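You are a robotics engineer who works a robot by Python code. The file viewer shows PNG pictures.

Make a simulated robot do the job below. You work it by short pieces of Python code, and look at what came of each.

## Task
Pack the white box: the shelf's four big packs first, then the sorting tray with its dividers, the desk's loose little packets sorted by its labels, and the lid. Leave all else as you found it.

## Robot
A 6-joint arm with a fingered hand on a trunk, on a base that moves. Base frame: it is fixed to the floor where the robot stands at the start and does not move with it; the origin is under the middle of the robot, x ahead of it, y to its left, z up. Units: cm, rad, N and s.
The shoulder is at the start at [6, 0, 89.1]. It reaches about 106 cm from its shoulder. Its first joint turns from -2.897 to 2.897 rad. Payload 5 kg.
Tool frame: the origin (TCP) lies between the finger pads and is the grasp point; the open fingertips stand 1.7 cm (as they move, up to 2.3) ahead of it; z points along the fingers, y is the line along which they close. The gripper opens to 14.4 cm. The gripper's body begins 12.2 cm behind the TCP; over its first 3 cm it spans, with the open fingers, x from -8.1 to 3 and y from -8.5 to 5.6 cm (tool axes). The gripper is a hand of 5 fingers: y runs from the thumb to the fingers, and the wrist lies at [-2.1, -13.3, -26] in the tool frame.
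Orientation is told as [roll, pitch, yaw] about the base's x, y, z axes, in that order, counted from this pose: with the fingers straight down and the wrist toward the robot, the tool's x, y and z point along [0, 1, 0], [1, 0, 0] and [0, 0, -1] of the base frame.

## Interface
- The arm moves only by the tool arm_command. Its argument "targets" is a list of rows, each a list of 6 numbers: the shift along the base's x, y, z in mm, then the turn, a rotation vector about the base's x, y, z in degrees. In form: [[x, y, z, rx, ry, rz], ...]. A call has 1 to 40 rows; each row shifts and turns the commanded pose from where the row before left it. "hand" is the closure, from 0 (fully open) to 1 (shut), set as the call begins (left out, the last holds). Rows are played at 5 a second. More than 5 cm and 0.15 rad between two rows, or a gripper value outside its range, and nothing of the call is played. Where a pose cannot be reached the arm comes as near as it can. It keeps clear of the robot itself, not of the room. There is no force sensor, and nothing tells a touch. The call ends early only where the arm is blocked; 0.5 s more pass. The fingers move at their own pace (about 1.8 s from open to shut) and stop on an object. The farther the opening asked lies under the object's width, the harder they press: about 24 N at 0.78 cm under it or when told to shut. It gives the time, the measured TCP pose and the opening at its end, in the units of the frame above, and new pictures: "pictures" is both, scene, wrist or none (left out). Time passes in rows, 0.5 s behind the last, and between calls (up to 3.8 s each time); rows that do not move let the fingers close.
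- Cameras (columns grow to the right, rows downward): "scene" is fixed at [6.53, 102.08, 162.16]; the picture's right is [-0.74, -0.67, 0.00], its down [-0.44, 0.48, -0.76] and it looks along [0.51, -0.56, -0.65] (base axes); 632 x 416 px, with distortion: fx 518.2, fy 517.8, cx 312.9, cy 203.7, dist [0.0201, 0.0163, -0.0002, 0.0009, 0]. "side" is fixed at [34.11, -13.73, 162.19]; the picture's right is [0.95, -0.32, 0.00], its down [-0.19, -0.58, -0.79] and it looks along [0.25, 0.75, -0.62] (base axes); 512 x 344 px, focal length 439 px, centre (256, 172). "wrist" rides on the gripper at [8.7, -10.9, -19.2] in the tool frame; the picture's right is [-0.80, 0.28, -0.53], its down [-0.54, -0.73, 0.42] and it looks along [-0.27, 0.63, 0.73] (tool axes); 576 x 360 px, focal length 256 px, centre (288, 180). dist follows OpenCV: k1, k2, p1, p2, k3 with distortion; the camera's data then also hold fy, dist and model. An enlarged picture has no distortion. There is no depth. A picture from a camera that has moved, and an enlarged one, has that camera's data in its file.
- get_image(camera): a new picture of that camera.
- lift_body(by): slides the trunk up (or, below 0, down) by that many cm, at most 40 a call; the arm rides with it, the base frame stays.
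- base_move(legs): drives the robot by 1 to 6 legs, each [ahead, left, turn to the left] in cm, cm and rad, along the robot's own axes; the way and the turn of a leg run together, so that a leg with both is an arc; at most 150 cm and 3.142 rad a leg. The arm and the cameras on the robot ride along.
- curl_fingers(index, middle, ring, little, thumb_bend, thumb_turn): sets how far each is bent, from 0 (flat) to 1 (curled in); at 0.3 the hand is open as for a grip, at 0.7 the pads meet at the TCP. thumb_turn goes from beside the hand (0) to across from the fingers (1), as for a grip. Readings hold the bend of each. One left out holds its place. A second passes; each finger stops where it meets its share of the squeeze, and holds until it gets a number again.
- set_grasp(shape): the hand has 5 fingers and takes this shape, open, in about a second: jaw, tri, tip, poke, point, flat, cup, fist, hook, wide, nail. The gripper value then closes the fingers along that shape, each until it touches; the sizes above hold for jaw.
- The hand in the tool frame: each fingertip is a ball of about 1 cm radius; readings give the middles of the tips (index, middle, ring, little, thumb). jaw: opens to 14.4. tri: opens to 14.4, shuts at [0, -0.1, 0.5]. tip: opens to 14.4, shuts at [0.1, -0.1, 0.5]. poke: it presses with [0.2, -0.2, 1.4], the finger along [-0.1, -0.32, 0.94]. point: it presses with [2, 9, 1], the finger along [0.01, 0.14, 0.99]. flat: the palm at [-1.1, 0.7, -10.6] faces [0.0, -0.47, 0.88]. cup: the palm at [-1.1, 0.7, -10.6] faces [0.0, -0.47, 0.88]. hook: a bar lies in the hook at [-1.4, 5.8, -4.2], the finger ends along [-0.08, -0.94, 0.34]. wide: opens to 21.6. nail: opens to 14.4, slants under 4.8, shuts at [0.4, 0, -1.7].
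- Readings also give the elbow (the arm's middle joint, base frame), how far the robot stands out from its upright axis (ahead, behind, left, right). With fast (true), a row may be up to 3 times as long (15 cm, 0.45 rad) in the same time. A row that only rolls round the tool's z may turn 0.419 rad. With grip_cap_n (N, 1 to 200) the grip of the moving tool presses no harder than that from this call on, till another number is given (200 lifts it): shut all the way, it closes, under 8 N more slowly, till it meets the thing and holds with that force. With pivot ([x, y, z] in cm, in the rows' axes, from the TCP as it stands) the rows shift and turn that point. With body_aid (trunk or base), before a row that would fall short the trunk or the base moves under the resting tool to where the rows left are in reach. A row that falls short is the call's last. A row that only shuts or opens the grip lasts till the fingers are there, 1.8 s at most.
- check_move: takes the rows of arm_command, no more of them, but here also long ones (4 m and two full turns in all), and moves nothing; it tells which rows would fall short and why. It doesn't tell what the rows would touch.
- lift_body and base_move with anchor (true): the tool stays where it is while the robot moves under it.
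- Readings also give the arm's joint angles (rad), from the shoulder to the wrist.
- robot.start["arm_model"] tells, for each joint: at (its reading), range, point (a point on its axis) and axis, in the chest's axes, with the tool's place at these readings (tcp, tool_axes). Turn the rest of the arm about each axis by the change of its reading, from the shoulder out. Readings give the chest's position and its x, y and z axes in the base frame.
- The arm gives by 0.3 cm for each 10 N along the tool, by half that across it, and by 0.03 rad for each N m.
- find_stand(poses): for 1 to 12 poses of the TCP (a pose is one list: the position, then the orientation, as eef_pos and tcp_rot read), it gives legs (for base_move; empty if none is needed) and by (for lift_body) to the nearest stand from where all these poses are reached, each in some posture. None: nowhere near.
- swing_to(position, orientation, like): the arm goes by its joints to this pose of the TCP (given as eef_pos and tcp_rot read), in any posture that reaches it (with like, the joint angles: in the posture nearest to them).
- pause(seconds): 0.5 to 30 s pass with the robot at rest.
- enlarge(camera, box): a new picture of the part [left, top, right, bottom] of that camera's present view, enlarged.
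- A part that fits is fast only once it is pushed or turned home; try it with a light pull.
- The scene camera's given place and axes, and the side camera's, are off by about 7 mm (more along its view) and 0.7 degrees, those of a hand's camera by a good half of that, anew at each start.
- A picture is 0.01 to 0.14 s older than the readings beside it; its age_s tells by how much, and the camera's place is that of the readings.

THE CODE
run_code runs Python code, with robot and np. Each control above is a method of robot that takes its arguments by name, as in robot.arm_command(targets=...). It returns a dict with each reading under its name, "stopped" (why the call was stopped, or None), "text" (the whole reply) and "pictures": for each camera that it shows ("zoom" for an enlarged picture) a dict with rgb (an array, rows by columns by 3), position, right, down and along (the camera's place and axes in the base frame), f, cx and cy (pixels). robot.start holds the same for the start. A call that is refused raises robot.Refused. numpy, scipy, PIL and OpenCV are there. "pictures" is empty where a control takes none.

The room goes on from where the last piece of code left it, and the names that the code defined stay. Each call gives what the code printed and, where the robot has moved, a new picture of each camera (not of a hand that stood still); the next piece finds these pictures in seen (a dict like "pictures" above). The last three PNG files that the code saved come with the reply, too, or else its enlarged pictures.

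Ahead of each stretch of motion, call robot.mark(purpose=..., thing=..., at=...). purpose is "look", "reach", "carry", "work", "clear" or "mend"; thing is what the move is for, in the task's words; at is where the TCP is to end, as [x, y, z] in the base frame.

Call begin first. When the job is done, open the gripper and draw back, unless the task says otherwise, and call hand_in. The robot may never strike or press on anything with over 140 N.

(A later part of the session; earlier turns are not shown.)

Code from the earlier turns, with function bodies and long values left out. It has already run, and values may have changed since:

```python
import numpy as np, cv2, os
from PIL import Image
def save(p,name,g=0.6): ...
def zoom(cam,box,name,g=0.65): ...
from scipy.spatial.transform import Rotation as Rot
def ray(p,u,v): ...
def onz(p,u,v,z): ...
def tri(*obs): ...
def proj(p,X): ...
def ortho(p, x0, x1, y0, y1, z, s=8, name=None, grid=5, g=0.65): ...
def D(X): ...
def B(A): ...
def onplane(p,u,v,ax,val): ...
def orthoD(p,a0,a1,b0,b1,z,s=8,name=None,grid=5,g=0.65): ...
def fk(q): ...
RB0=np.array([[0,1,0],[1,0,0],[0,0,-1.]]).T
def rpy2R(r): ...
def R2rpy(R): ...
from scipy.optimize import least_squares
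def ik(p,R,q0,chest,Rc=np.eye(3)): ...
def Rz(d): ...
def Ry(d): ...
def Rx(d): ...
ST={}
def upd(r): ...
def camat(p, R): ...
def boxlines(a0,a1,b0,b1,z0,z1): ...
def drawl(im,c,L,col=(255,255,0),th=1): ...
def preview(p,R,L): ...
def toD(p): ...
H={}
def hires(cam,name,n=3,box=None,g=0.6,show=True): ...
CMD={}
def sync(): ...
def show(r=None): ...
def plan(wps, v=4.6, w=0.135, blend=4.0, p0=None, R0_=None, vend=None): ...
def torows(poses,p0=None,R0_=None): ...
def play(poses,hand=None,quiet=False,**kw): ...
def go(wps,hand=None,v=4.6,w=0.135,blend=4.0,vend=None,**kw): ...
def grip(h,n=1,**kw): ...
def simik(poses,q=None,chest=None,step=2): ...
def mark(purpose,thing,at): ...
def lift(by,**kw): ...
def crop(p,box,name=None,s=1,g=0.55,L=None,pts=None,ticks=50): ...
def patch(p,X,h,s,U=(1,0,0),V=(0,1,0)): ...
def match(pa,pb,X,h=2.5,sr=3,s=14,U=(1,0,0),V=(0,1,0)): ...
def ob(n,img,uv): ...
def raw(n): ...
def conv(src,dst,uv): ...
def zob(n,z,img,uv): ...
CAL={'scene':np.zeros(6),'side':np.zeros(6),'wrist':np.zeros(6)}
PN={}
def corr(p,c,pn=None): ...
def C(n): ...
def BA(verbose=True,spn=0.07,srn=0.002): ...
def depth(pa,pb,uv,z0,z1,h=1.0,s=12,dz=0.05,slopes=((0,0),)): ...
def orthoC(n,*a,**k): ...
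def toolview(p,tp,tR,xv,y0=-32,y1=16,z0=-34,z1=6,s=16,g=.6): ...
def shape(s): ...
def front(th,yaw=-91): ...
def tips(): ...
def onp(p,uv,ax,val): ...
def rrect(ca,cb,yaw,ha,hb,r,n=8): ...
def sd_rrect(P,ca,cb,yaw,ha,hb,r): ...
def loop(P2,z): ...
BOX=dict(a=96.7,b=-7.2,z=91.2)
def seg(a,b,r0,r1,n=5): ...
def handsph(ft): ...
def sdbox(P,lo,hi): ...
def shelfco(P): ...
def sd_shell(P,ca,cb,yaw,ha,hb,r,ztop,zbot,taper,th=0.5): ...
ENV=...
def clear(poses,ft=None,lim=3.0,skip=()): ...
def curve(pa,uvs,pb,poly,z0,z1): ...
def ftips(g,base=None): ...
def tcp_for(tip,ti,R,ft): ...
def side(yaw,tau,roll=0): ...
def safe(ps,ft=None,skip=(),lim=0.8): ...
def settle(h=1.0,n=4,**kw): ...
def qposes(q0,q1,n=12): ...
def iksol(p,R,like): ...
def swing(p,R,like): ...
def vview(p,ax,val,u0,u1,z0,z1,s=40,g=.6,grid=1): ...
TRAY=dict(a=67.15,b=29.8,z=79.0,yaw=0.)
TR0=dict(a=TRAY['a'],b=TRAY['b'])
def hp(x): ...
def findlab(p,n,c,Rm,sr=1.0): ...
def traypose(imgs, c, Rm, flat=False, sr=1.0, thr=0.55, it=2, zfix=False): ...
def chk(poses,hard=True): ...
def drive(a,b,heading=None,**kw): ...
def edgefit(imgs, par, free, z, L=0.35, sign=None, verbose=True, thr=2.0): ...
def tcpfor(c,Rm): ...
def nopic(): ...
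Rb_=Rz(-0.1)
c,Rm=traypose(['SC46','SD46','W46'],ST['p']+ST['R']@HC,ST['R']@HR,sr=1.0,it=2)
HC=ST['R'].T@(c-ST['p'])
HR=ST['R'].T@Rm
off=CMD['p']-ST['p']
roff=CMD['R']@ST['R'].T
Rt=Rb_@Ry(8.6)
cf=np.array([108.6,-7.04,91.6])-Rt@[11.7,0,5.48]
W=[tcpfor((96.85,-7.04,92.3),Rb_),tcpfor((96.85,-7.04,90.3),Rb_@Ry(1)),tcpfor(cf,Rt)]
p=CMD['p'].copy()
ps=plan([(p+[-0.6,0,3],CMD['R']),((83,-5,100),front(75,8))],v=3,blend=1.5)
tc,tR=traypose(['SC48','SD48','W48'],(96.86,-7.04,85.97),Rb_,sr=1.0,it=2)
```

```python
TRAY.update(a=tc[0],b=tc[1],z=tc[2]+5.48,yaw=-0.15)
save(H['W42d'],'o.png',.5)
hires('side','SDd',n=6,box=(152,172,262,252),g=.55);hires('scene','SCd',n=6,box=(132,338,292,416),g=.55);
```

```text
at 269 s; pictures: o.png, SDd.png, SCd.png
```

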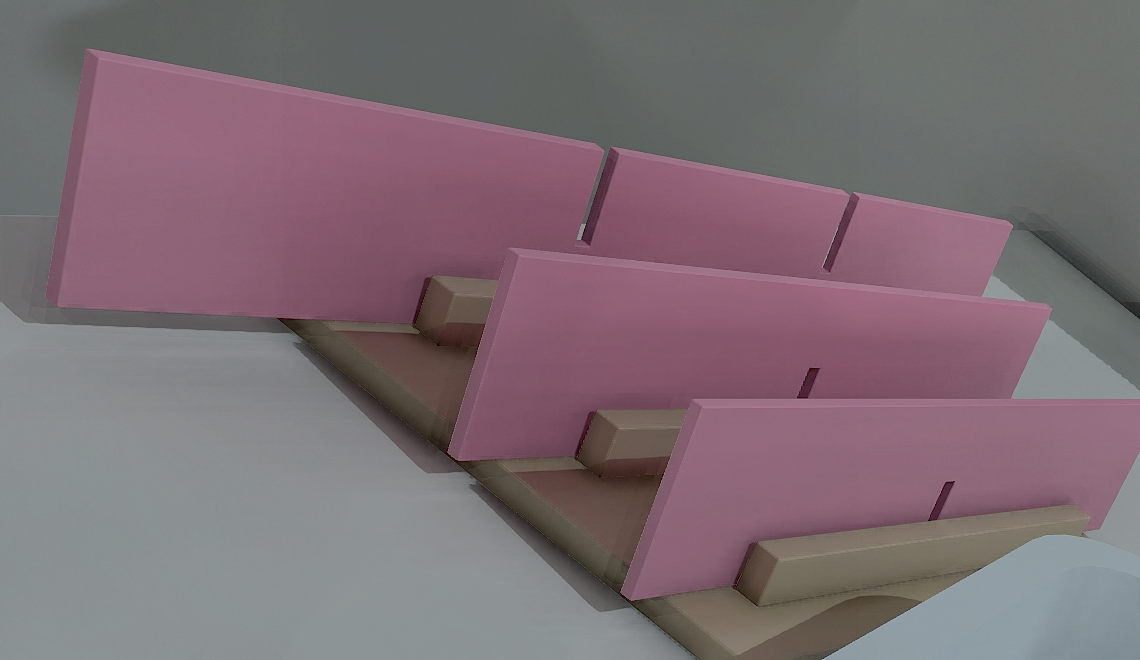

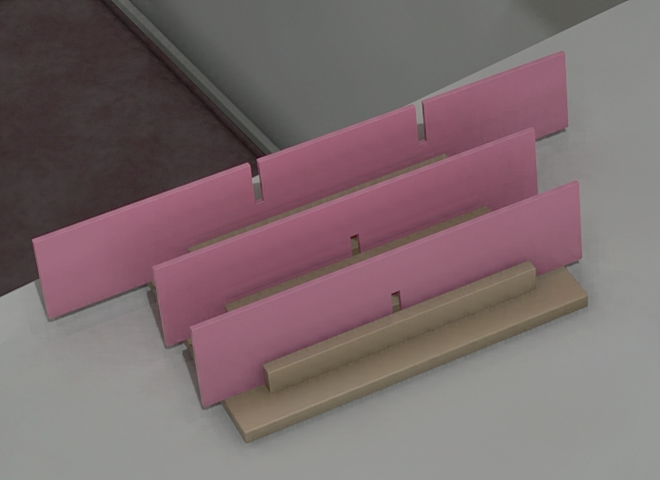

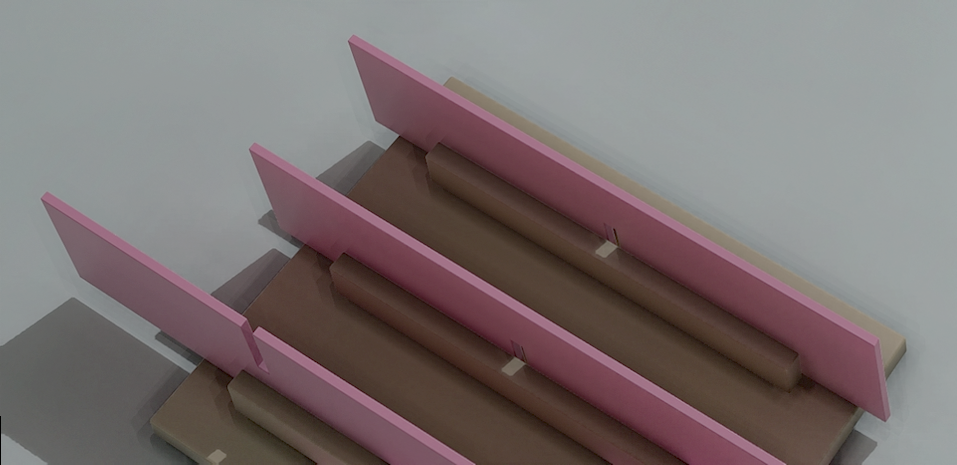

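```python
cs={'L nt':dict(W42d=(98,57),SDd=(35,243)),'L nb':dict(W42d=(58,306),SDd=(50,320)),'L ft':dict(W42d=(1012,226),SDd=(565,56),SCd=(47,192)),
'L n1a':dict(W42d=(604,151),SDd=(250,167)),'L n1b':dict(W42d=(618,154),SDd=(258,162)),'L n2a':dict(W42d=(849,195),SDd=(415,106),SCd=(260,327)),'L n2b':dict(W42d=(860,199),SDd=(423,102)),
'M nt':dict(W42d=(519,256),SDd=(155,270)),'M nb':dict(W42d=(458,460),SDd=(166,347)),'M ft':dict(W42d=(1050,309),SDd=(535,132),SCd=(255,143)),'M notch':dict(W42d=(819,368),SDd=(358,233)),
'S nt':dict(W42d=(703,406),SDd=(194,330),SCd=(881,337)),'S nb':dict(W42d=(631,600),SDd=(204,408),SCd=(890,414)),'S ft':dict(SDd=(580,185),SCd=(354,35)),'S fb':dict(W42d=(1100,529),SDd=(581,261)),'S notch':dict(W42d=(955,481),SDd=(399,290))}
DV={}
for n,o in cs.items():
    x,e=tri(*[(C(i),*uv) for i,uv in o.items()]);DV[n]=x;print(n,x,e)
print('thick',onz(C('SCd'),354,35,DV['S ft'][2])-onz(C('SCd'),348,40,DV['S ft'][2]),onz(C('SCd'),881,337,78.6)-onz(C('SCd'),876,342,78.6))
for k in 'LMS':
    d=DV[k+' ft']-DV[k+' nt'];print(k,np.linalg.norm(d),np.degrees(np.arctan2(d[1],d[0])),(DV[k+' ft']+DV[k+' nt'])/2)
u=(DV['L ft']-DV['L nt']);u/=np.linalg.norm(u);print([round((DV[k]-DV['L nt'])@u,2) for k in('L n1a','L n1b','L n2a','L n2b')])
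def trayview(n,c,Rm,h,box,s=60):
    p=dict(C(n));p['position']=Rm.T@(p['position']-c)
    for k in('right','down','along'):p[k]=Rm.T@p[k]
    return ortho(p,*box,h,s=s,grid=1,g=.6)
c0=np.array([TR0['a'],TR0['b'],73.52]);I3=np.eye(3)
ims=[trayview('W39',c0,I3,2.63,(-1.5,1.5,12.5,16.5)),trayview('SD0',c0,I3,2.63,(-1.5,1.5,12.5,16.5)),trayview('SC0',c0,I3,2.63,(-1.5,1.5,-16.5,-12.5)),trayview('W1',c0,I3,2.63,(-1.5,1.5,-16.5,-12.5))]
ims2=[trayview('W39',c0,I3,2.63,(8.5,11.5,1,5)),trayview('W39',c0,I3,2.63,(8.5,11.5,-8,-4)),trayview('SC0',c0,I3,2.63,(8.5,11.5,1,5)),trayview('SC0',c0,I3,2.63,(8.5,11.5,-8,-4))]
Image.fromarray(np.vstack([np.hstack(ims),np.hstack(ims2)])).save('o.png')
```

```text
L nt [60.17 63.05 78.73] [0.01, 0.01]
L nb [60.06 62.72 74.04] [0.0, 0.0]
L ft [88.16 59.26 78.63] [0.04, 0.08, 0.06]
L n1a [70.89 61.53 78.73] [0.0, 0.0]
L n1b [71.38 61.56 78.72] [0.05, 0.05]
L n2a [79.75 60.42 78.73] [0.03, 0.03, 0.0]
L n2b [80.22 60.37 78.72] [0.08, 0.08]
M nt [63.7  58.04 78.71] [0.02, 0.02]
M nb [63.52 57.7  74.1 ] [0.02, 0.02]
M ft [83.41 55.39 78.63] [0.04, 0.04, 0.03]
M notch [73.71 56.58 76.41] [0.04, 0.04]
S nt [63.1  53.56 78.74] [0.01, 0.05, 0.04]
S nb [63.04 53.36 73.97] [0.03, 0.04, 0.03]
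S ft [82.82 50.9  78.61] [0.01, 0.01]
S fb [82.57 50.6  74.02] [0.04, 0.04]
S notch [73.08 52.11 76.43] [0.03, 0.03]
thick [-0.07 -0.23  0.  ] [-0.06 -0.2   0.  ]
L 28.248393341643645 -7.7125951366403065 [74.16 61.16 78.68]
M 19.888844129698878 -7.668287051508951 [73.56 56.71 78.67]
S 19.896134683804217 -7.70261864180976 [72.96 52.23 78.68]
[np.float64(10.83), np.float64(11.31), np.float64(19.75), np.float64(20.23)]
at 269 s; pictures: o.png
```

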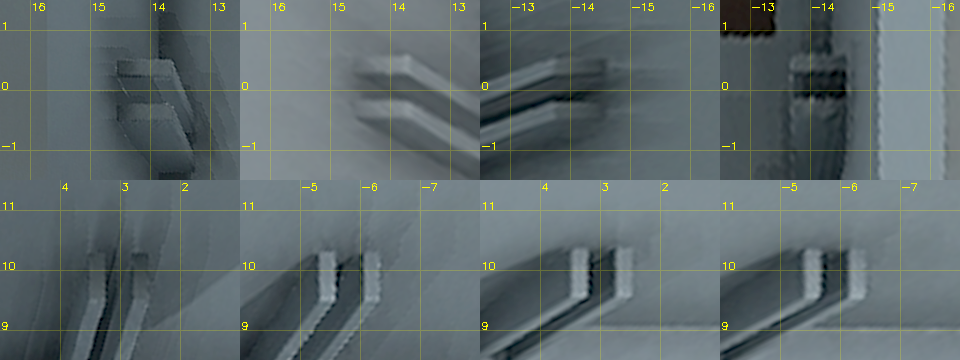

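```python
ENV['tray']=lambda P:sd_shell(P,TRAY['a'],TRAY['b'],TRAY['yaw'],11.2,15.6,3.7,TRAY['z'],TRAY['z']-5.6,0.06,th=0.9)
def dvgrasp(k,shift=0.,depth=1.3):
    u=DV[k+' ft']-DV[k+' nt'];u[2]=0;u/=np.linalg.norm(u);n=np.array([-u[1],u[0],0]);m=(DV[k+' ft']+DV[k+' nt'])/2
    R=Rz(np.degrees(np.arctan2(n[1],n[0])))@Ry(-2)@RB0
    return m+n*(0.135-0.05*depth)+u*shift+[0,0,-depth+0.5],R
pg,Rg=dvgrasp('L');print(pg)
mark('reach','long divider',pg)
ps=plan([((74,8,98),front(82,30)),((66,33,90),front(88,72))],blend=10);simik(ps);safe(ps);chk(ps);play(ps,hand=0.8)
drive(21,-5.5)
ps=plan([(pg+[0,0,6],Rg),(pg+[0,0,3.2],Rg)],v=3.5,blend=2);simik(ps);safe(ps);chk(ps);play(ps);print(ST['fingertips'])
hires('wrist','W49',n=3,g=.55);
```

```text
[74.17 61.23 77.88]
ik err 0.0 maxstep [0.1  0.16 0.   0.18 0.37 0.11 0.44] 
 end [-0.81  0.61  0.    1.41  0.37  0.65 -1.  ] min [-0.81  0.11  0.    1.41 -0.75  0.28 -1.  ] max [-0.38  0.61  0.    1.95  0.38  0.65  0.71]
clear {} of 12
every row is in reach
t 271.5 p [66.21 33.   89.91] err [ 0.21  0.   -0.09] rerr [-0.3  -0.2   0.15] open 2.96 q [-0.81  0.61  0.    1.41  0.37  0.66 -1.01] chest [ 14.47 -25.59 102.97] stopped None
t 273.4 p [72.72 53.47 89.91] err [0. 0. 0.] rerr [0. 0. 0.] open 2.96 q [-0.81  0.61  0.    1.41  0.38  0.65 -1.01] chest [ 21.1   -5.44 102.95] stopped None
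[20.97 -5.47  0.  ] 0.325
ik err 0.0 maxstep [0.02 0.18 0.   0.22 0.02 0.08 0.1 ] 
 end [-0.84  0.97  0.    1.01  0.42  0.77 -1.2 ] min [-0.84  0.65  0.    1.01  0.37  0.67 -1.2 ] max [-0.82  0.97  0.    1.36  0.42  0.78 -1.03]
clear {'dividers': (0.8, 'middle', 5)} of 6
every row is in reach
t 275.2 p [74.22 61.25 80.97] err [ 0.04  0.03 -0.11] rerr [-0.03  0.18 -0.21] open 2.96 q [-0.84  0.97  0.    1.02  0.42  0.77 -1.2 ] chest [ 21.12  -5.42 102.96] stopped None
[[ 1.28  2.42  0.49]
 [-1.21  2.53  0.63]
 [-3.64 -1.02 -7.74]
 [-5.06 -1.16 -8.81]
 [-0.03 -2.63  0.43]]
at 275 s; pictures: scene, wrist, side, W49.png
```

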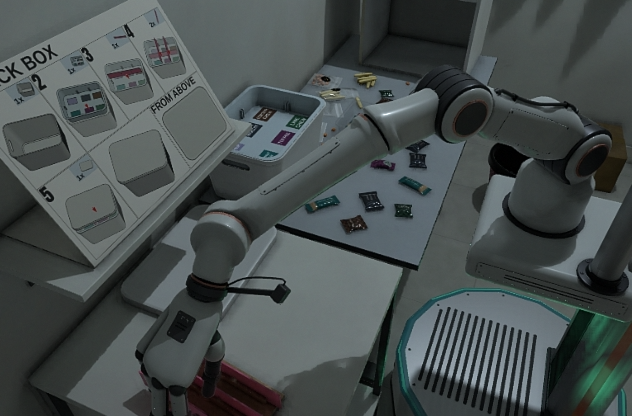

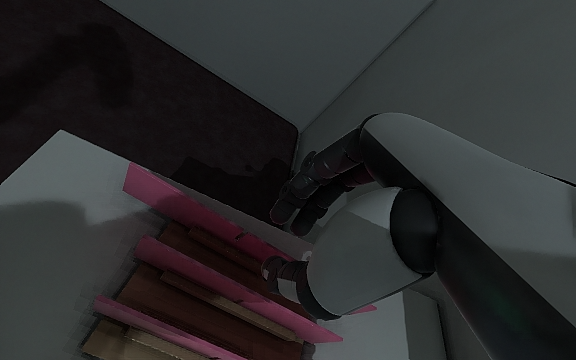

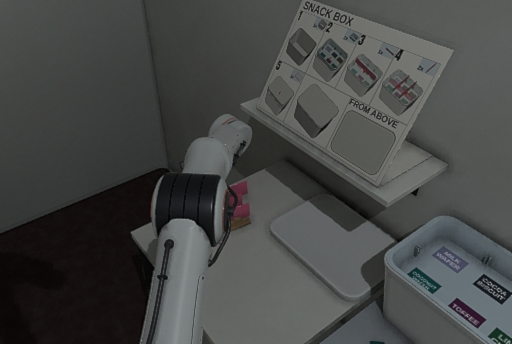

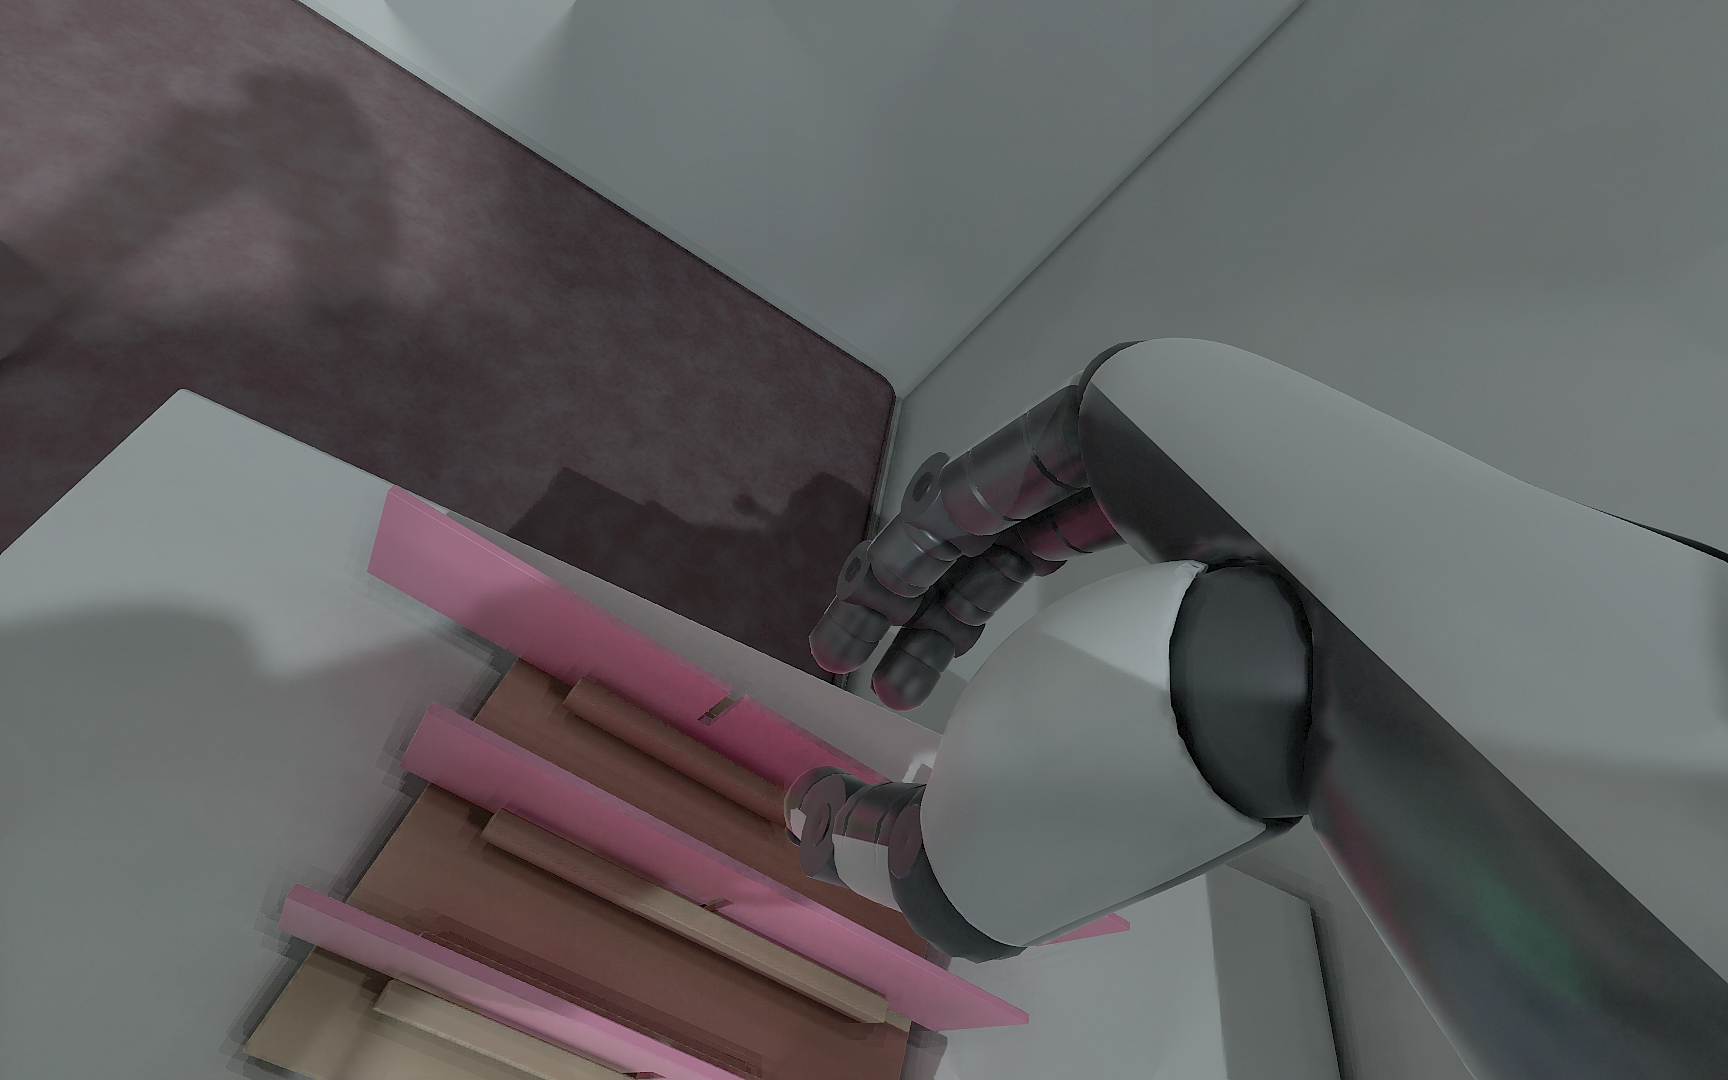

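```python
w=C('W49');print(onz(w,389,494,78.7),DV['L nt'],onz(w,1130,927,78.63),DV['L ft'])
off=CMD['p']-ST['p']
go([(pg+off,Rg)],v=1.4,hand=0.86)
grip(1.0,n=4,grip_cap_n=14);print(ST['fingertips'])
mark('carry','long divider',(97,-7,90))
p=CMD['p'].copy();go([(p+[0,0.15,2.5],Rg),(p+[0,0,6.5],Rg)],v=1.8,blend=1);print(ST['fingertips'])
hires('wrist','W50',n=3,g=.55);
```

```text
[60.16 63.06 78.7 ] [60.17 63.05 78.73] [88.02 59.49 78.63] [88.16 59.26 78.63]
t 276.6 p [74.23 61.07 78.1 ] err [ 0.09 -0.13  0.11] rerr [-0.03  0.18 -0.21] open 2.06 q [-0.84  1.01  0.    1.03  0.47  0.72 -1.24] chest [ 21.12  -5.41 102.96] stopped None
t 279.2 p [74.22 61.08 78.11] err [ 0.09 -0.11  0.12] rerr [ 0.02  0.11 -0.16] open 0.0 q [-0.84  1.01  0.    1.03  0.47  0.72 -1.24] chest [ 21.12  -5.41 102.95] stopped None
[[ 1.23  0.87  0.46]
 [-1.34  0.68  0.62]
 [-3.58 -0.74 -9.17]
 [-5.26 -0.8  -9.97]
 [ 0.06 -1.11  0.37]]
t 280.9 p [74.21 61.02 84.49] err [ 0.08 -0.17 -0.  ] rerr [-0.04  0.12 -0.16] open 0.0 q [-0.84  0.92  0.    1.01  0.37  0.82 -1.17] chest [ 21.12  -5.41 102.95] stopped None
[[ 1.23  0.87  0.46]
 [-1.16  0.64  0.63]
 [-3.57 -0.64 -9.23]
 [-5.26 -0.8  -9.97]
 [-0.02 -1.2   0.42]]
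at 281 s; pictures: scene, wrist, side, W50.png
```

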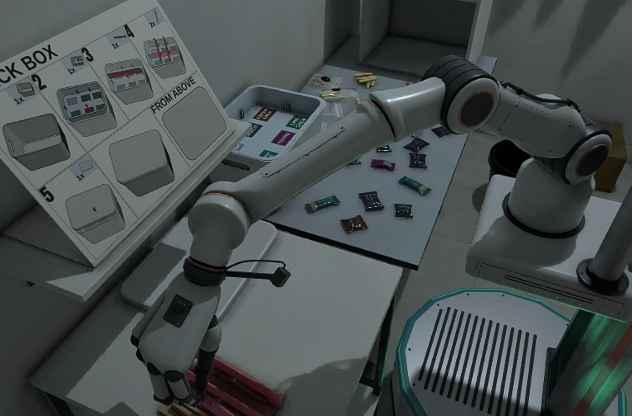

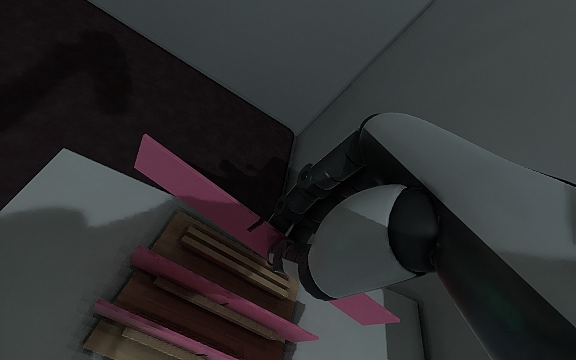

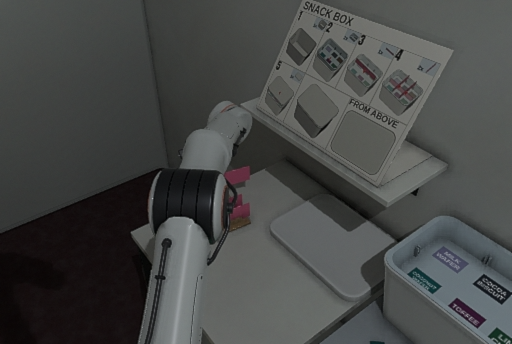

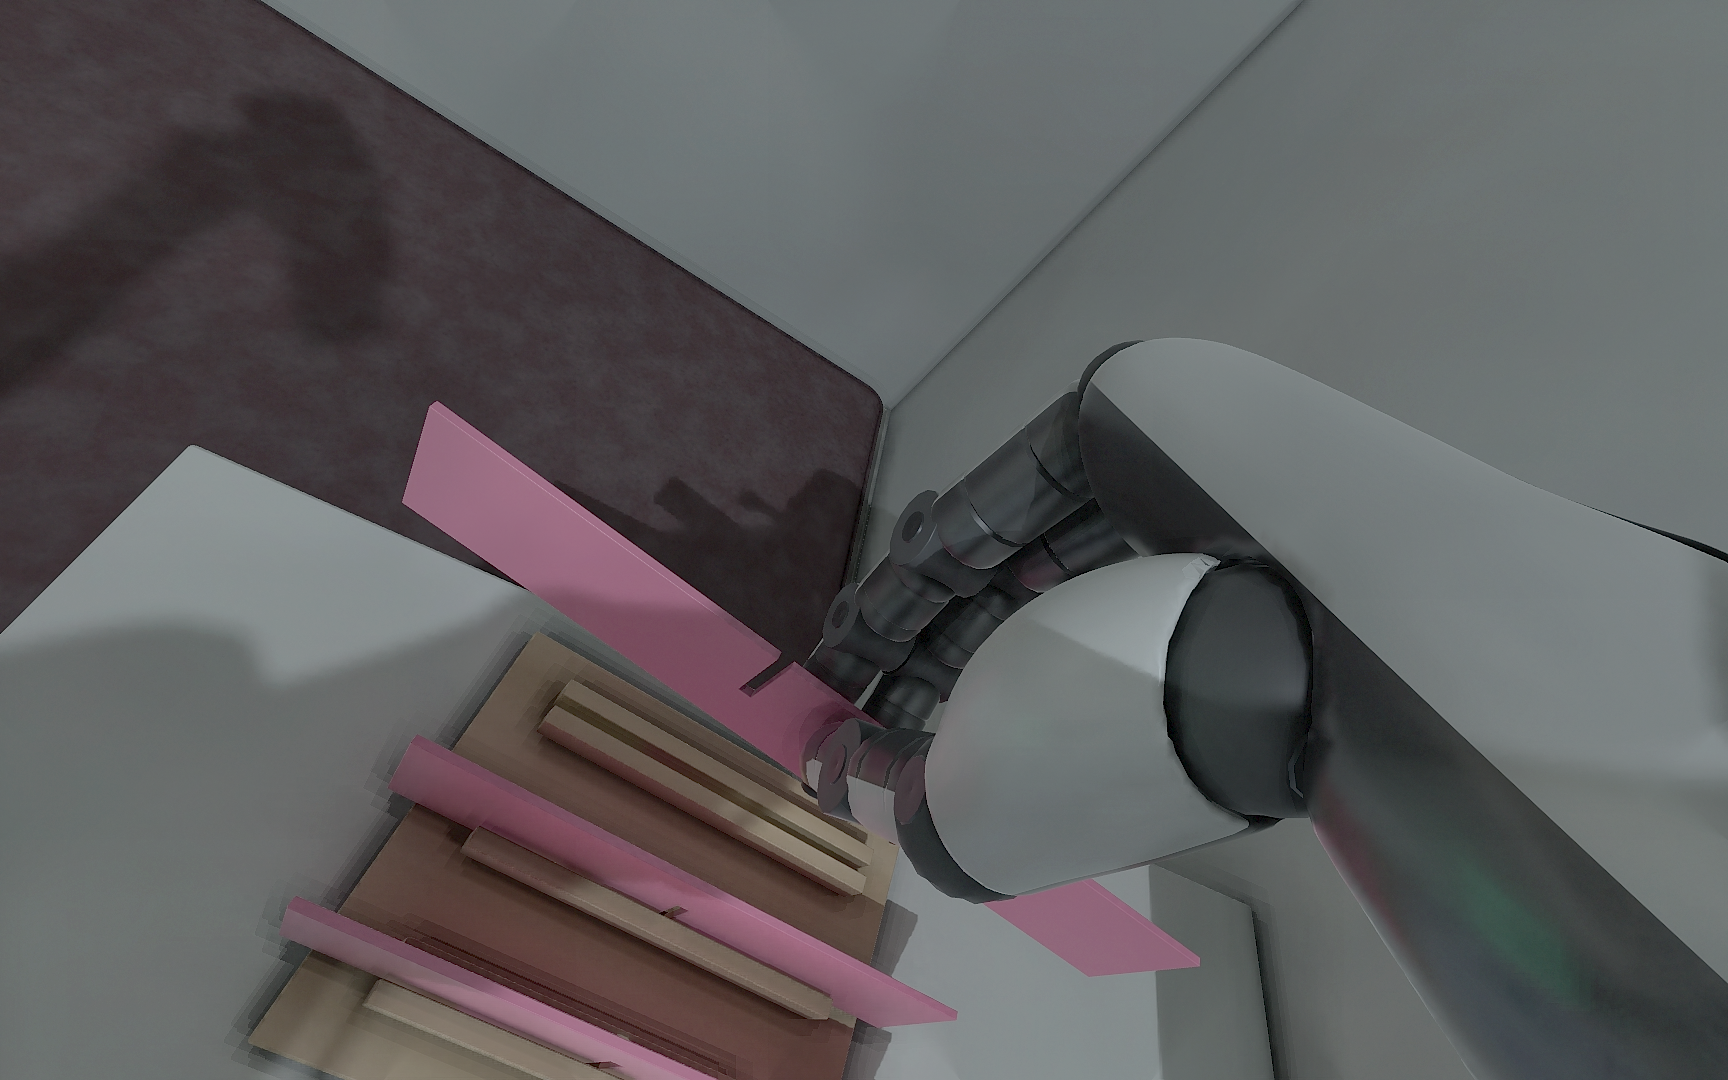

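```python
from scipy.spatial import ConvexHull
HT=0.135;DH=4.7
def dcorners(hl): return np.array([[x,y,z] for x in(-hl,hl) for y in(-HT,HT) for z in(0,DH)])
def pink(p):
    if 'pk' not in p:
        a=cv2.GaussianBlur(p['rgb'].astype(np.float32),(0,0),0.8);p['pk']=a
    return p['pk']
def dfit(imgs,o,Rm,hl,L=8,it=4,draw=None,excl=None,prior=None):
    # o,Rm: divider's top centre and axes in the desk frame (x length, y normal, z down)
    K=dcorners(hl);o=np.array(o,float);cams={i:C(i) for i in imgs}
    for k in range(it):
        obs=[]
        for im in imgs:
            p=cams[im];a=pink(H[im]);uv=proj(p,o+K@Rm.T);hv=ConvexHull(uv).vertices;cen=uv.mean(0)
            for i,j in zip(hv,np.roll(hv,-1)):
                d=uv[j]-uv[i];ln=np.linalg.norm(d)
                if ln<14:continue
                n=np.array([d[1],-d[0]])/ln
                if n@(uv[i]-cen)<0:n=-n
                Lk=max(3,L/(1+k));t=np.linspace(-Lk,Lk,int(8*Lk)+1)
                for s in np.linspace(4/ln,1-4/ln,int(min(60,max(6,ln/5)))):
                    q=uv[i]+d*s+np.r_[t[0]-2,t,t[-1]+2][:,None]*n
                    if q.min()<1 or q[:,0].max()>a.shape[1]-2 or q[:,1].max()>a.shape[0]-2:continue
                    v=cv2.remap(a,q[None,:,0].astype(np.float32),q[None,:,1].astype(np.float32),cv2.INTER_LINEAR)[0]
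                    ch=(v[:,0]-v[:,1])/(v.sum(1)+6);rg=v[:,0]-v[:,1]
                    if ch[0]<0.09 or rg[0]<10 or rg[-1]>0.45*rg[0]:continue
                    lev=(rg[0]+rg[-1])/2;w_=rg[1:-1];idx=np.where((w_[:-1]>=lev)&(w_[1:]<lev))[0]
                    if len(idx)<1:continue
                    m=idx[-1];tt=t[m]+(t[1]-t[0])*(w_[m]-lev)/(w_[m]-w_[m+1])
                    obs.append((im,i,j,uv[i]+d*s+tt*n))
        def un(x):return o+x[:3],Rot.from_rotvec(x[3:]).as_matrix()@Rm
        def f(x):
            oo,RR=un(x);U={im:proj(cams[im],oo+K@RR.T) for im in imgs};r=[]
            for im,i,j,q in obs:
                d=U[im][j]-U[im][i];e=q-U[im][i];r.append((d[0]*e[1]-d[1]*e[0])/np.hypot(*d))
            return np.r_[r,x*0.02,[] if prior is None else prior(oo,RR)]
        s=least_squares(f,np.zeros(6),loss='cauchy',f_scale=0.7);o,Rm=un(s.x)
    r=s.fun[:len(obs)];print({im:(sum(1 for x in obs if x[0]==im),round(float(np.median([abs(e) for e,x in zip(r,obs) if x[0]==im] or [9])),2)) for im in imgs})
    return o,Rm
def dpnp(im,pts,o,Rm):
    def un(x):return o+x[:3],Rot.from_rotvec(x[3:]).as_matrix()@Rm
    def f(x):
        oo,RR=un(x);return np.concatenate([proj(C(im),oo+RR@np.array(X))[0]-uv for X,uv in pts])
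    s=least_squares(f,np.zeros(6));print('pnp',s.fun);return un(s.x)
def inhand(o,Rm):
    a=ST['R'].T@(o-ST['p']);b=ST['R'].T@Rm;print('in hand',a,Rot.from_matrix(b).as_euler('xyz',degrees=True));return a,b
HL=14.125
o,Rm=dpnp('W50',[((HL,-HT,0),(431,408)),((HL,-HT,DH),(402,502)),((-HL,-HT,0),(1200,966)),((-HL,-HT,DH),(1089,976))],ST['p']+ST['R']@[0,0,-.6],ST['R']);inhand(o,Rm)
o,Rm=dfit(['W50'],o,Rm,HL);DO,DR=inhand(o,Rm);nopic()
```

```text
pnp [ 0.06 -0.16 -0.07  0.16 -0.34  0.16  0.39 -0.14]
in hand [ 0.11  0.03 -0.75] [3.53 0.64 4.21]
{'W50': (127, 0.08)}
in hand [ 0.22  0.08 -0.69] [4.   0.15 4.51]
at 281 s; pictures: none.png
```

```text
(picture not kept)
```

```python
def dtcp(o,Rd): R=Rd@DR.T;return (np.array(o,float)-R@DO,R)
def dtarget(kind,h):
    Rt=Rz(TRAY['yaw'])
    if kind=='L': return tc+Rt@[0.04,0,DH+h],Rt@RB0
    return tc+Rt@[0,kind,DH+h],Rt@Rz(90)@RB0
off=CMD['p']-ST['p']
o1,Rd=dtarget('L',8);o2,_=dtarget('L',3.6)
W=[((72,45,91),front(88,62)),((74,15,98),front(88,18)),dtcp(o1+[-12,0,1],Rd),dtcp(o1,Rd),dtcp(o2,Rd)]
ps=plan([(np.array(p)+off,R) for p,R in W],v=4.2,blend=5);simik(ps);safe(ps);chk(ps)
for p,R in ps[8::2]:print((p+R@(DO+DR@[HL,0,DH])),(p+R@(DO+DR@[-HL,0,DH])))
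```

```text
ik err 0.0 maxstep [0.18 0.23 0.   0.32 0.2  0.15 0.29] 
 end [ 0.08  0.38  0.    1.67  0.15  0.45 -0.48] min [-0.84 -0.15  0.    1.1  -0.2   0.41 -1.15] max [ 0.09  0.87  0.    2.19  0.43  0.77 -0.01]
clear {} of 24
every row is in reach
[64.65 41.42 90.69] [80.76 18.22 90.53]
[67.74 34.86 92.55] [78.8   8.86 92.4 ]
[71.45 27.81 94.02] [77.89  0.3  93.89]
[76.18 20.63 94.44] [80.17 -7.33 94.38]
[81.03 13.38 94.77] [ 82.8  -14.81  94.75]
[86.71  7.88 94.85] [ 86.82 -20.37  94.85]
[94.66  7.3  94.25] [ 94.59 -20.95  94.25]
[97.05  7.3  90.89] [ 96.98 -20.95  90.89]
at 281 s; pictures: scene, wrist, side
```

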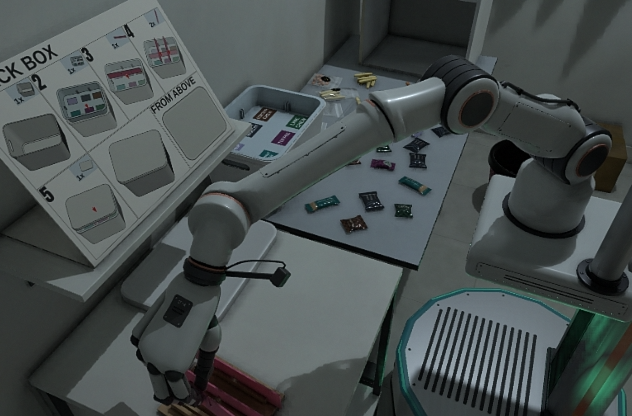

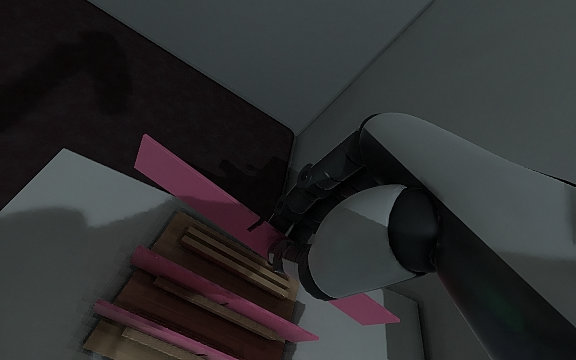

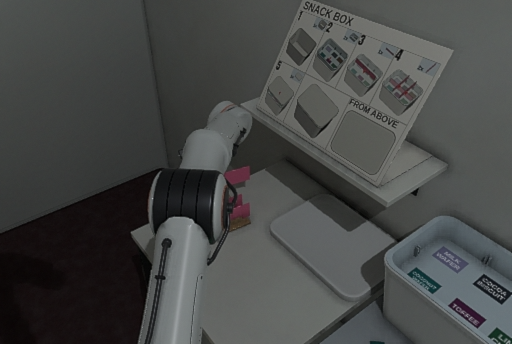

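```python
play(ps);print(ST['fingertips'])
def look(n,wn=4):
    hires('scene','SC%d'%n,n=6,box=(222,78,327,178),show=False);hires('side','SD%d'%n,n=6,box=(390,215,512,344),show=False);hires('wrist','W%d'%n,n=wn,box=(90,90,450,360),show=False)
    return ['W%d'%n,'SC%d'%n,'SD%d'%n]
ims=look(51)
for i in ims: save(H[i],i+'.png',.55)
```

```text
t 286.9 p [97.05 -7.24 93.83] err [ 0.05 -0.18  0.17] rerr [ 0.07 -0.09 -0.04] open 0.0 q [ 0.08  0.39  0.    1.66  0.15  0.45 -0.48] chest [ 20.91  -5.56 102.95] stopped None
[[ 1.18  0.9   0.59]
 [-1.21  0.63  0.44]
 [-3.57 -0.64 -9.23]
 [-5.26 -0.8  -9.97]
 [-0.02 -1.2   0.42]]
at 287 s; pictures: scene, wrist, side, W51.png, SC51.png, SD51.png
```

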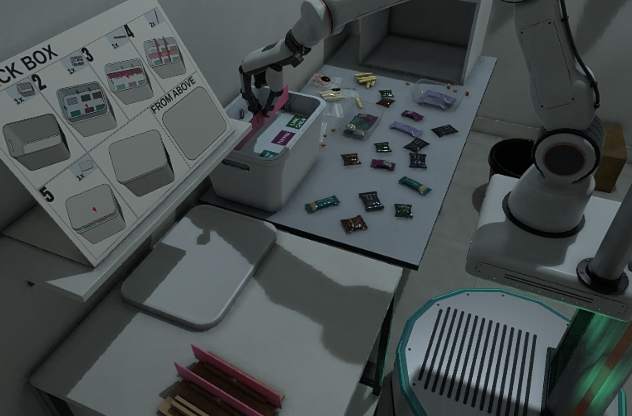

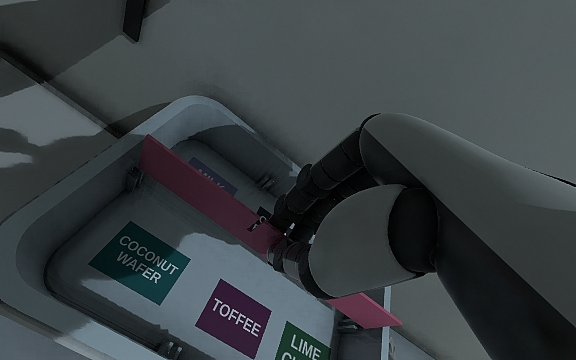

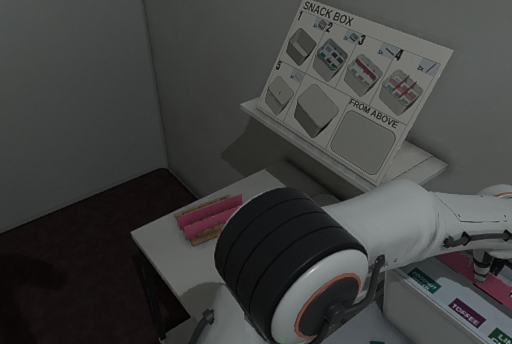

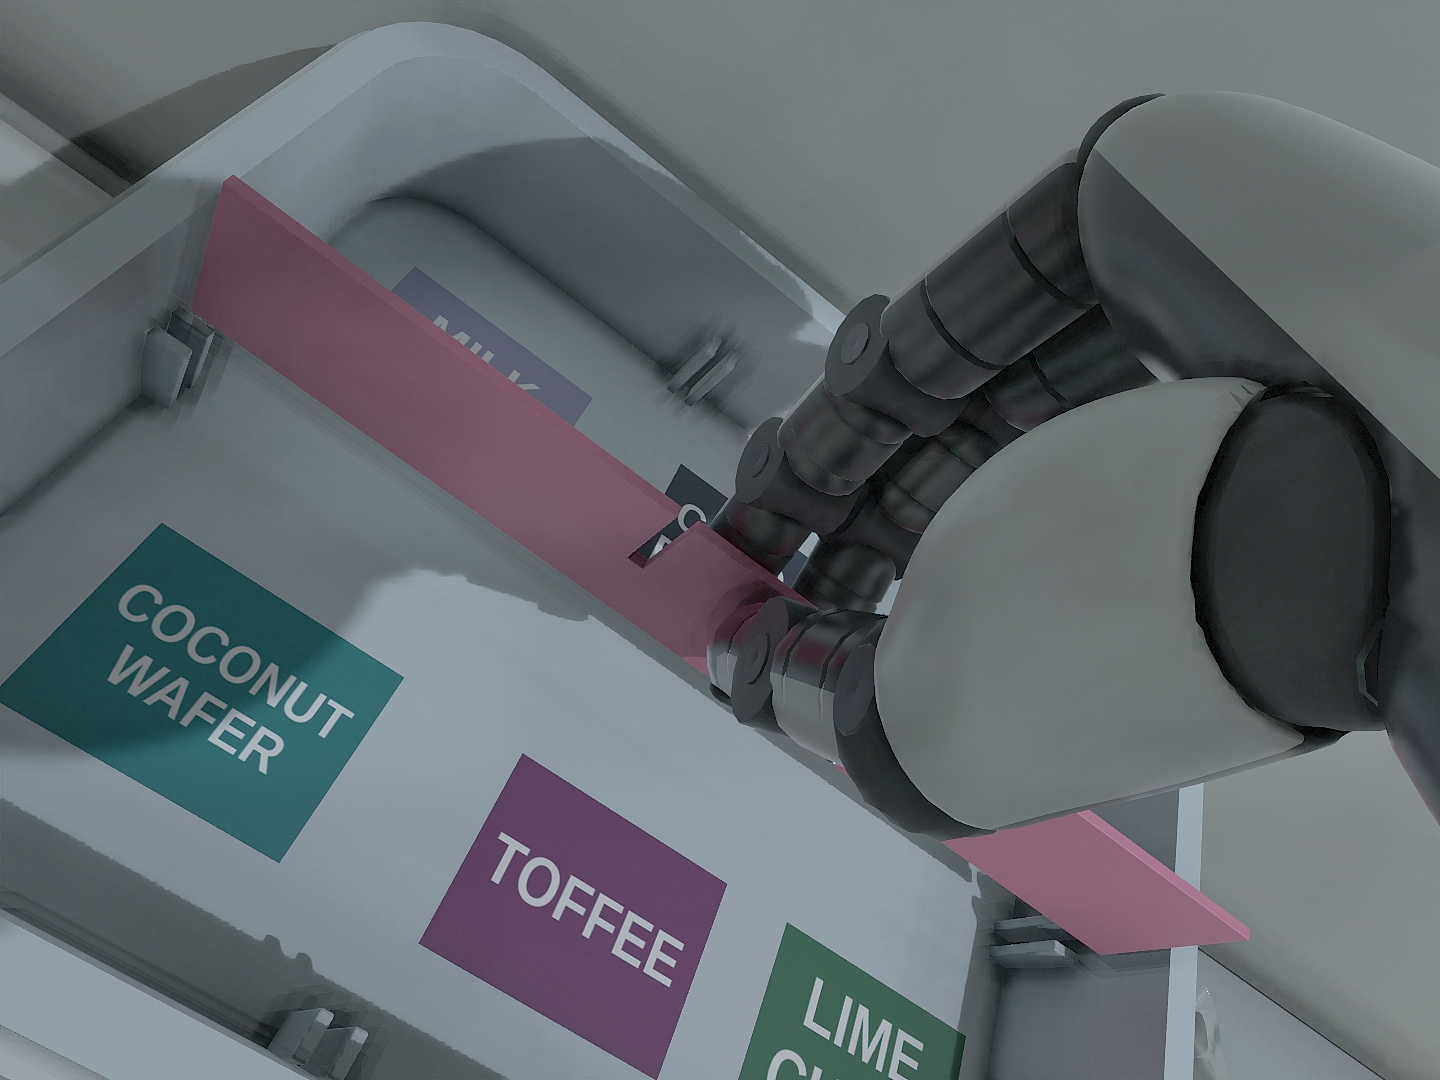

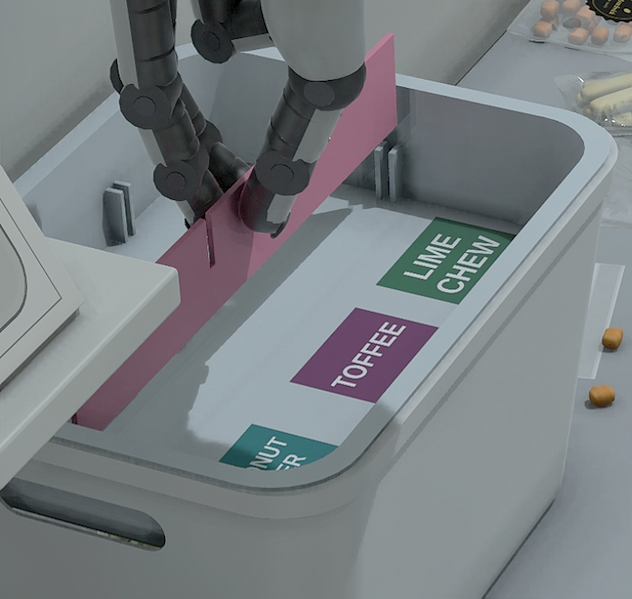

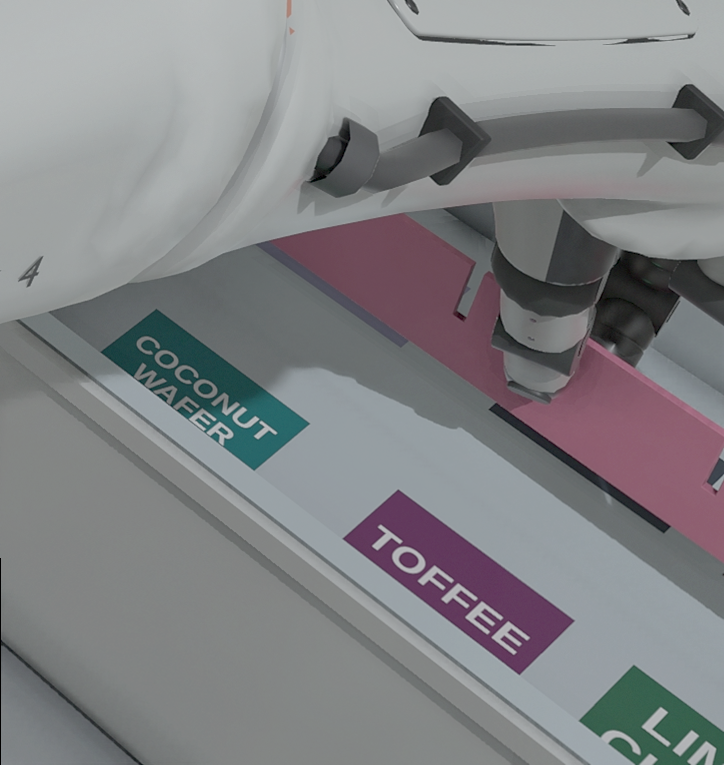

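```python
def labedges():
    E=[]
    for a0,a1 in((2.85,7.42),(-7.31,-2.74)):
        for b0,b1 in((5.6,12.15),(-4.46,2.1),(-13.12,-6.56)):
            c=np.array([(a0+a1)/2,(b0+b1)/2,0]);K=np.array([[a0,b0,0],[a1,b0,0],[a1,b1,0],[a0,b1,0]])
            for i in range(4):E.append((K[i],K[(i+1)%4],c))
    return E
LE=labedges()
def labobs(p,a,c,Rm,L):
    obs=[];t=np.linspace(-L,L,int(8*L)+1)
    for A,Bb,cc in LE:
        W_=c+np.array([A,Bb,cc])@Rm.T
        if ((W_-p['position'])@p['along']).min()<3:continue
        u0,u1,uc=proj(p,W_);d=u1-u0;ln=np.linalg.norm(d);n=np.array([d[1],-d[0]])/ln
        if n@(u0-uc)<0:n=-n
        for s in np.linspace(.08,.92,12):
            q=u0+d*s+np.r_[t[0]-1.5,t,t[-1]+1.5][:,None]*n
            if q.min()<1 or q[:,0].max()>a.shape[1]-2 or q[:,1].max()>a.shape[0]-2:continue
            v=cv2.remap(a,q[None,:,0].astype(np.float32),q[None,:,1].astype(np.float32),cv2.INTER_LINEAR)[0]
            o_=v[-1];i_=v[0]
            if not(o_[2]>=o_[0] and abs(o_[1]-o_[2])<0.15*o_[2] and o_.mean()>1.15*i_.mean() and np.linalg.norm(o_-i_)>12):continue
            w_=(v[1:-1]-i_)@(o_-i_)/((o_-i_)@(o_-i_));idx=np.where((w_[:-1]<0.5)&(w_[1:]>=0.5))[0]
            if len(idx)!=1:continue
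            m=idx[0];obs.append((A,Bb,u0+d*s+n*(t[m]+(t[1]-t[0])*(0.5-w_[m])/(w_[m+1]-w_[m]))))
    return obs
def lineres(p,c,Rm,obs):
    U0=proj(p,c+np.array([x[0] for x in obs])@Rm.T);U1=proj(p,c+np.array([x[1] for x in obs])@Rm.T);Q=np.array([x[2] for x in obs]);d=U1-U0;e=Q-U0
    return (d[:,0]*e[:,1]-d[:,1]*e[:,0])/np.hypot(*d.T)
def register(im,c,Rm):
    # nudge this picture's camera so that the tray at (c,Rm) matches it
    p0=H[im];fixed=p0['cam']!='wrist';x=np.zeros(6)
    if fixed:p0['tp']=np.array(c)
    sg=np.array([.15]*3+[.0005 if fixed else .004]*3)
    for L in(9,4,3):
        obs=labobs(corr(p0,CAL[p0['cam']],x),pink(p0),c,Rm,L)
        if len(obs)<15:print(im,'too few');return
        s=least_squares(lambda x:np.r_[lineres(corr(p0,CAL[p0['cam']],x),c,Rm,obs)/1.0,x/sg],x,loss='soft_l1',f_scale=1.0);x=s.x
    PN[im]=x;print(im,len(obs),'med',np.median(abs(s.fun[:len(obs)])).round(2),x[:3],np.degrees(x[3:]))
tR=Rz(TRAY['yaw'])
def dmeasure(ims,hl,o=None,Rm=None):
    for i in ims:register(i,tc,tR)
    o,Rm=dfit(ims,ST['p']+ST['R']@DO if o is None else o,ST['R']@DR if Rm is None else Rm,hl,L=10)
    e=(o+np.array([[hl,0,DH],[-hl,0,DH],[hl,0,0],[-hl,0,0]])@Rm.T-tc)@tR;print('bottom ends',e[:2].ravel(),'top ends',e[2:].ravel());return o,Rm
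o,Rm=dmeasure(ims,HL);inhand(o,Rm)
o_,R_=dfit(ims[:1],o,Rm,HL);print((o_+np.array([[HL,0,DH],[-HL,0,DH]])@R_.T-tc)@tR)
def ribs():
    L=[]
    for s in(1,-1):
        for a0,a1 in((.28,.55),(-.47,-.2)):L+=boxlines(a0,a1,s*13.68,s*14.55,2.63,2.63)[:4]
        for b in(2.97,-5.87):
            for b0,b1 in((.235,.5),(-.5,-.235)):L+=boxlines(.05+s*9.5,.05+s*10.25,b+b0,b+b1,2.63,2.63)[:4]
    return [(tc+tR@np.array(a),tc+tR@np.array(b)) for a,b in L]
def around(im,X,r=70,s=4,L=None):
    u,v=proj(C(im),X)[0].astype(int);p=C(im);u=int(np.clip(u,r,p['rgb'].shape[1]-r));v=int(np.clip(v,r,p['rgb'].shape[0]-r));q=crop(p,(u-r,v-r,u+r,v+r),s=s,g=.5)
    a=q['rgb'].copy()
    if L:a=cv2.addWeighted(a,.55,drawl(a.copy(),q,L),.45,0)
    return a
Image.fromarray(np.hstack([around('W51',tc+[0,14,3],L=ribs(),s=3),around('W51',tc+[0,-14,3],L=ribs(),s=3),around('SC51',tc+[0,-14,3],L=ribs(),s=3)])).save('o.png')
```

```text
W51 80 med 0.05 [-0.16 -0.   -0.01] [-0.03 -0.11 -0.04]
SC51 115 med 0.14 [-0.01  0.29  0.02] [-0.05 -0.    0.05]
SD51 110 med 0.24 [-0.02  0.24  0.04] [-0.01 -0.    0.02]
{'W51': (144, 0.15), 'SC51': (90, 0.44), 'SD51': (51, 0.38)}
bottom ends [  0.25  14.06   3.49  -0.34 -14.18   3.95] top ends [  0.23  14.14   8.19  -0.37 -14.1    8.65]
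in hand [ 0.26 -0.   -0.64] [ 3.77 -0.93  5.6 ]
{'W51': (144, 0.13)}
[[  0.33  14.09   3.36]
 [ -0.37 -14.15   3.97]]
at 287 s; pictures: o.png
```

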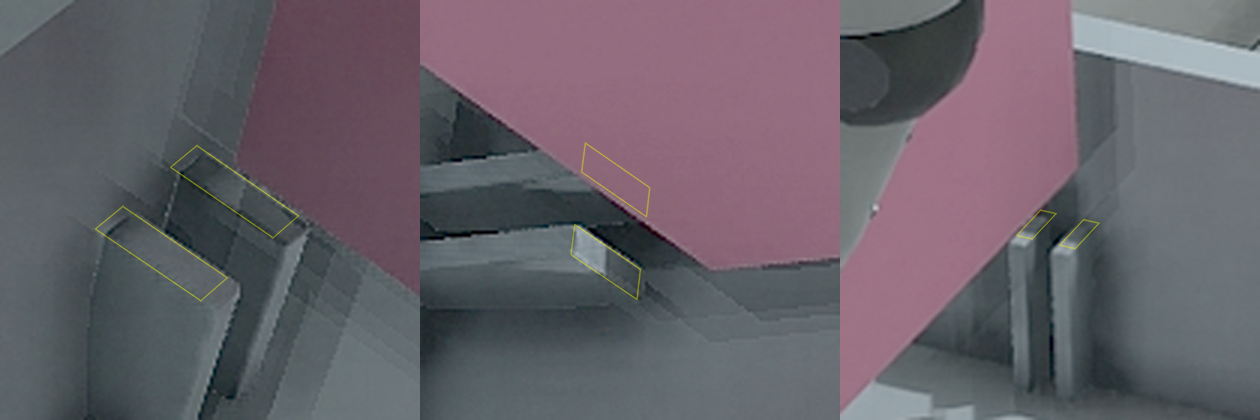

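```python
def labedges():
    E=[]
    for a0,a1 in((2.86,7.42),(-7.31,-2.75)):
        for b0,b1 in((5.33,11.88),(-4.72,1.83),(-13.36,-6.80)):
            c=np.array([(a0+a1)/2,(b0+b1)/2,0]);K=np.array([[a0,b0,0],[a1,b0,0],[a1,b1,0],[a0,b1,0]])
            for i in range(4):E.append((K[i],K[(i+1)%4],c))
    return E
LE=labedges()
ob_=labobs(C('SC0'),pink(H['SC0']),c0,I3,4);print(len(ob_),np.abs(lineres(C('SC0'),c0,I3,ob_)).mean())
o,Rm=dmeasure(ims,HL);inhand(o,Rm)
o_,R_=dfit(ims[:1],o,Rm,HL);print((o_+np.array([[HL,0,DH],[-HL,0,DH]])@R_.T-tc)@tR)
Image.fromarray(np.hstack([around('W51',tc+[0,14,3],L=ribs(),s=3),around('W51',tc+[0,-14,3],L=ribs(),s=3),around('SC51',tc+[0,-14,3],L=ribs(),s=3)])).save('o.png')
```

```text
288 0.3129459010115043
W51 147 med 0.29 [-0.17  0.09  0.02] [-0.18 -0.06 -0.09]
SC51 115 med 0.19 [-0.02  0.06  0.04] [-0.01 -0.    0.05]
SD51 108 med 0.23 [ 0.03 -0.01 -0.02] [-0.01 -0.01  0.01]
{'W51': (144, 0.14), 'SC51': (97, 0.42), 'SD51': (50, 0.4)}
bottom ends [  0.26  14.14   3.47  -0.37 -14.09   4.  ] top ends [  0.25  14.23   8.17  -0.39 -14.01   8.7 ]
in hand [ 0.35  0.01 -0.66] [ 3.88 -1.08  5.66]
{'W51': (144, 0.13)}
[[  0.33  14.16   3.35]
 [ -0.4  -14.07   4.03]]
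at 287 s; pictures: o.png
```

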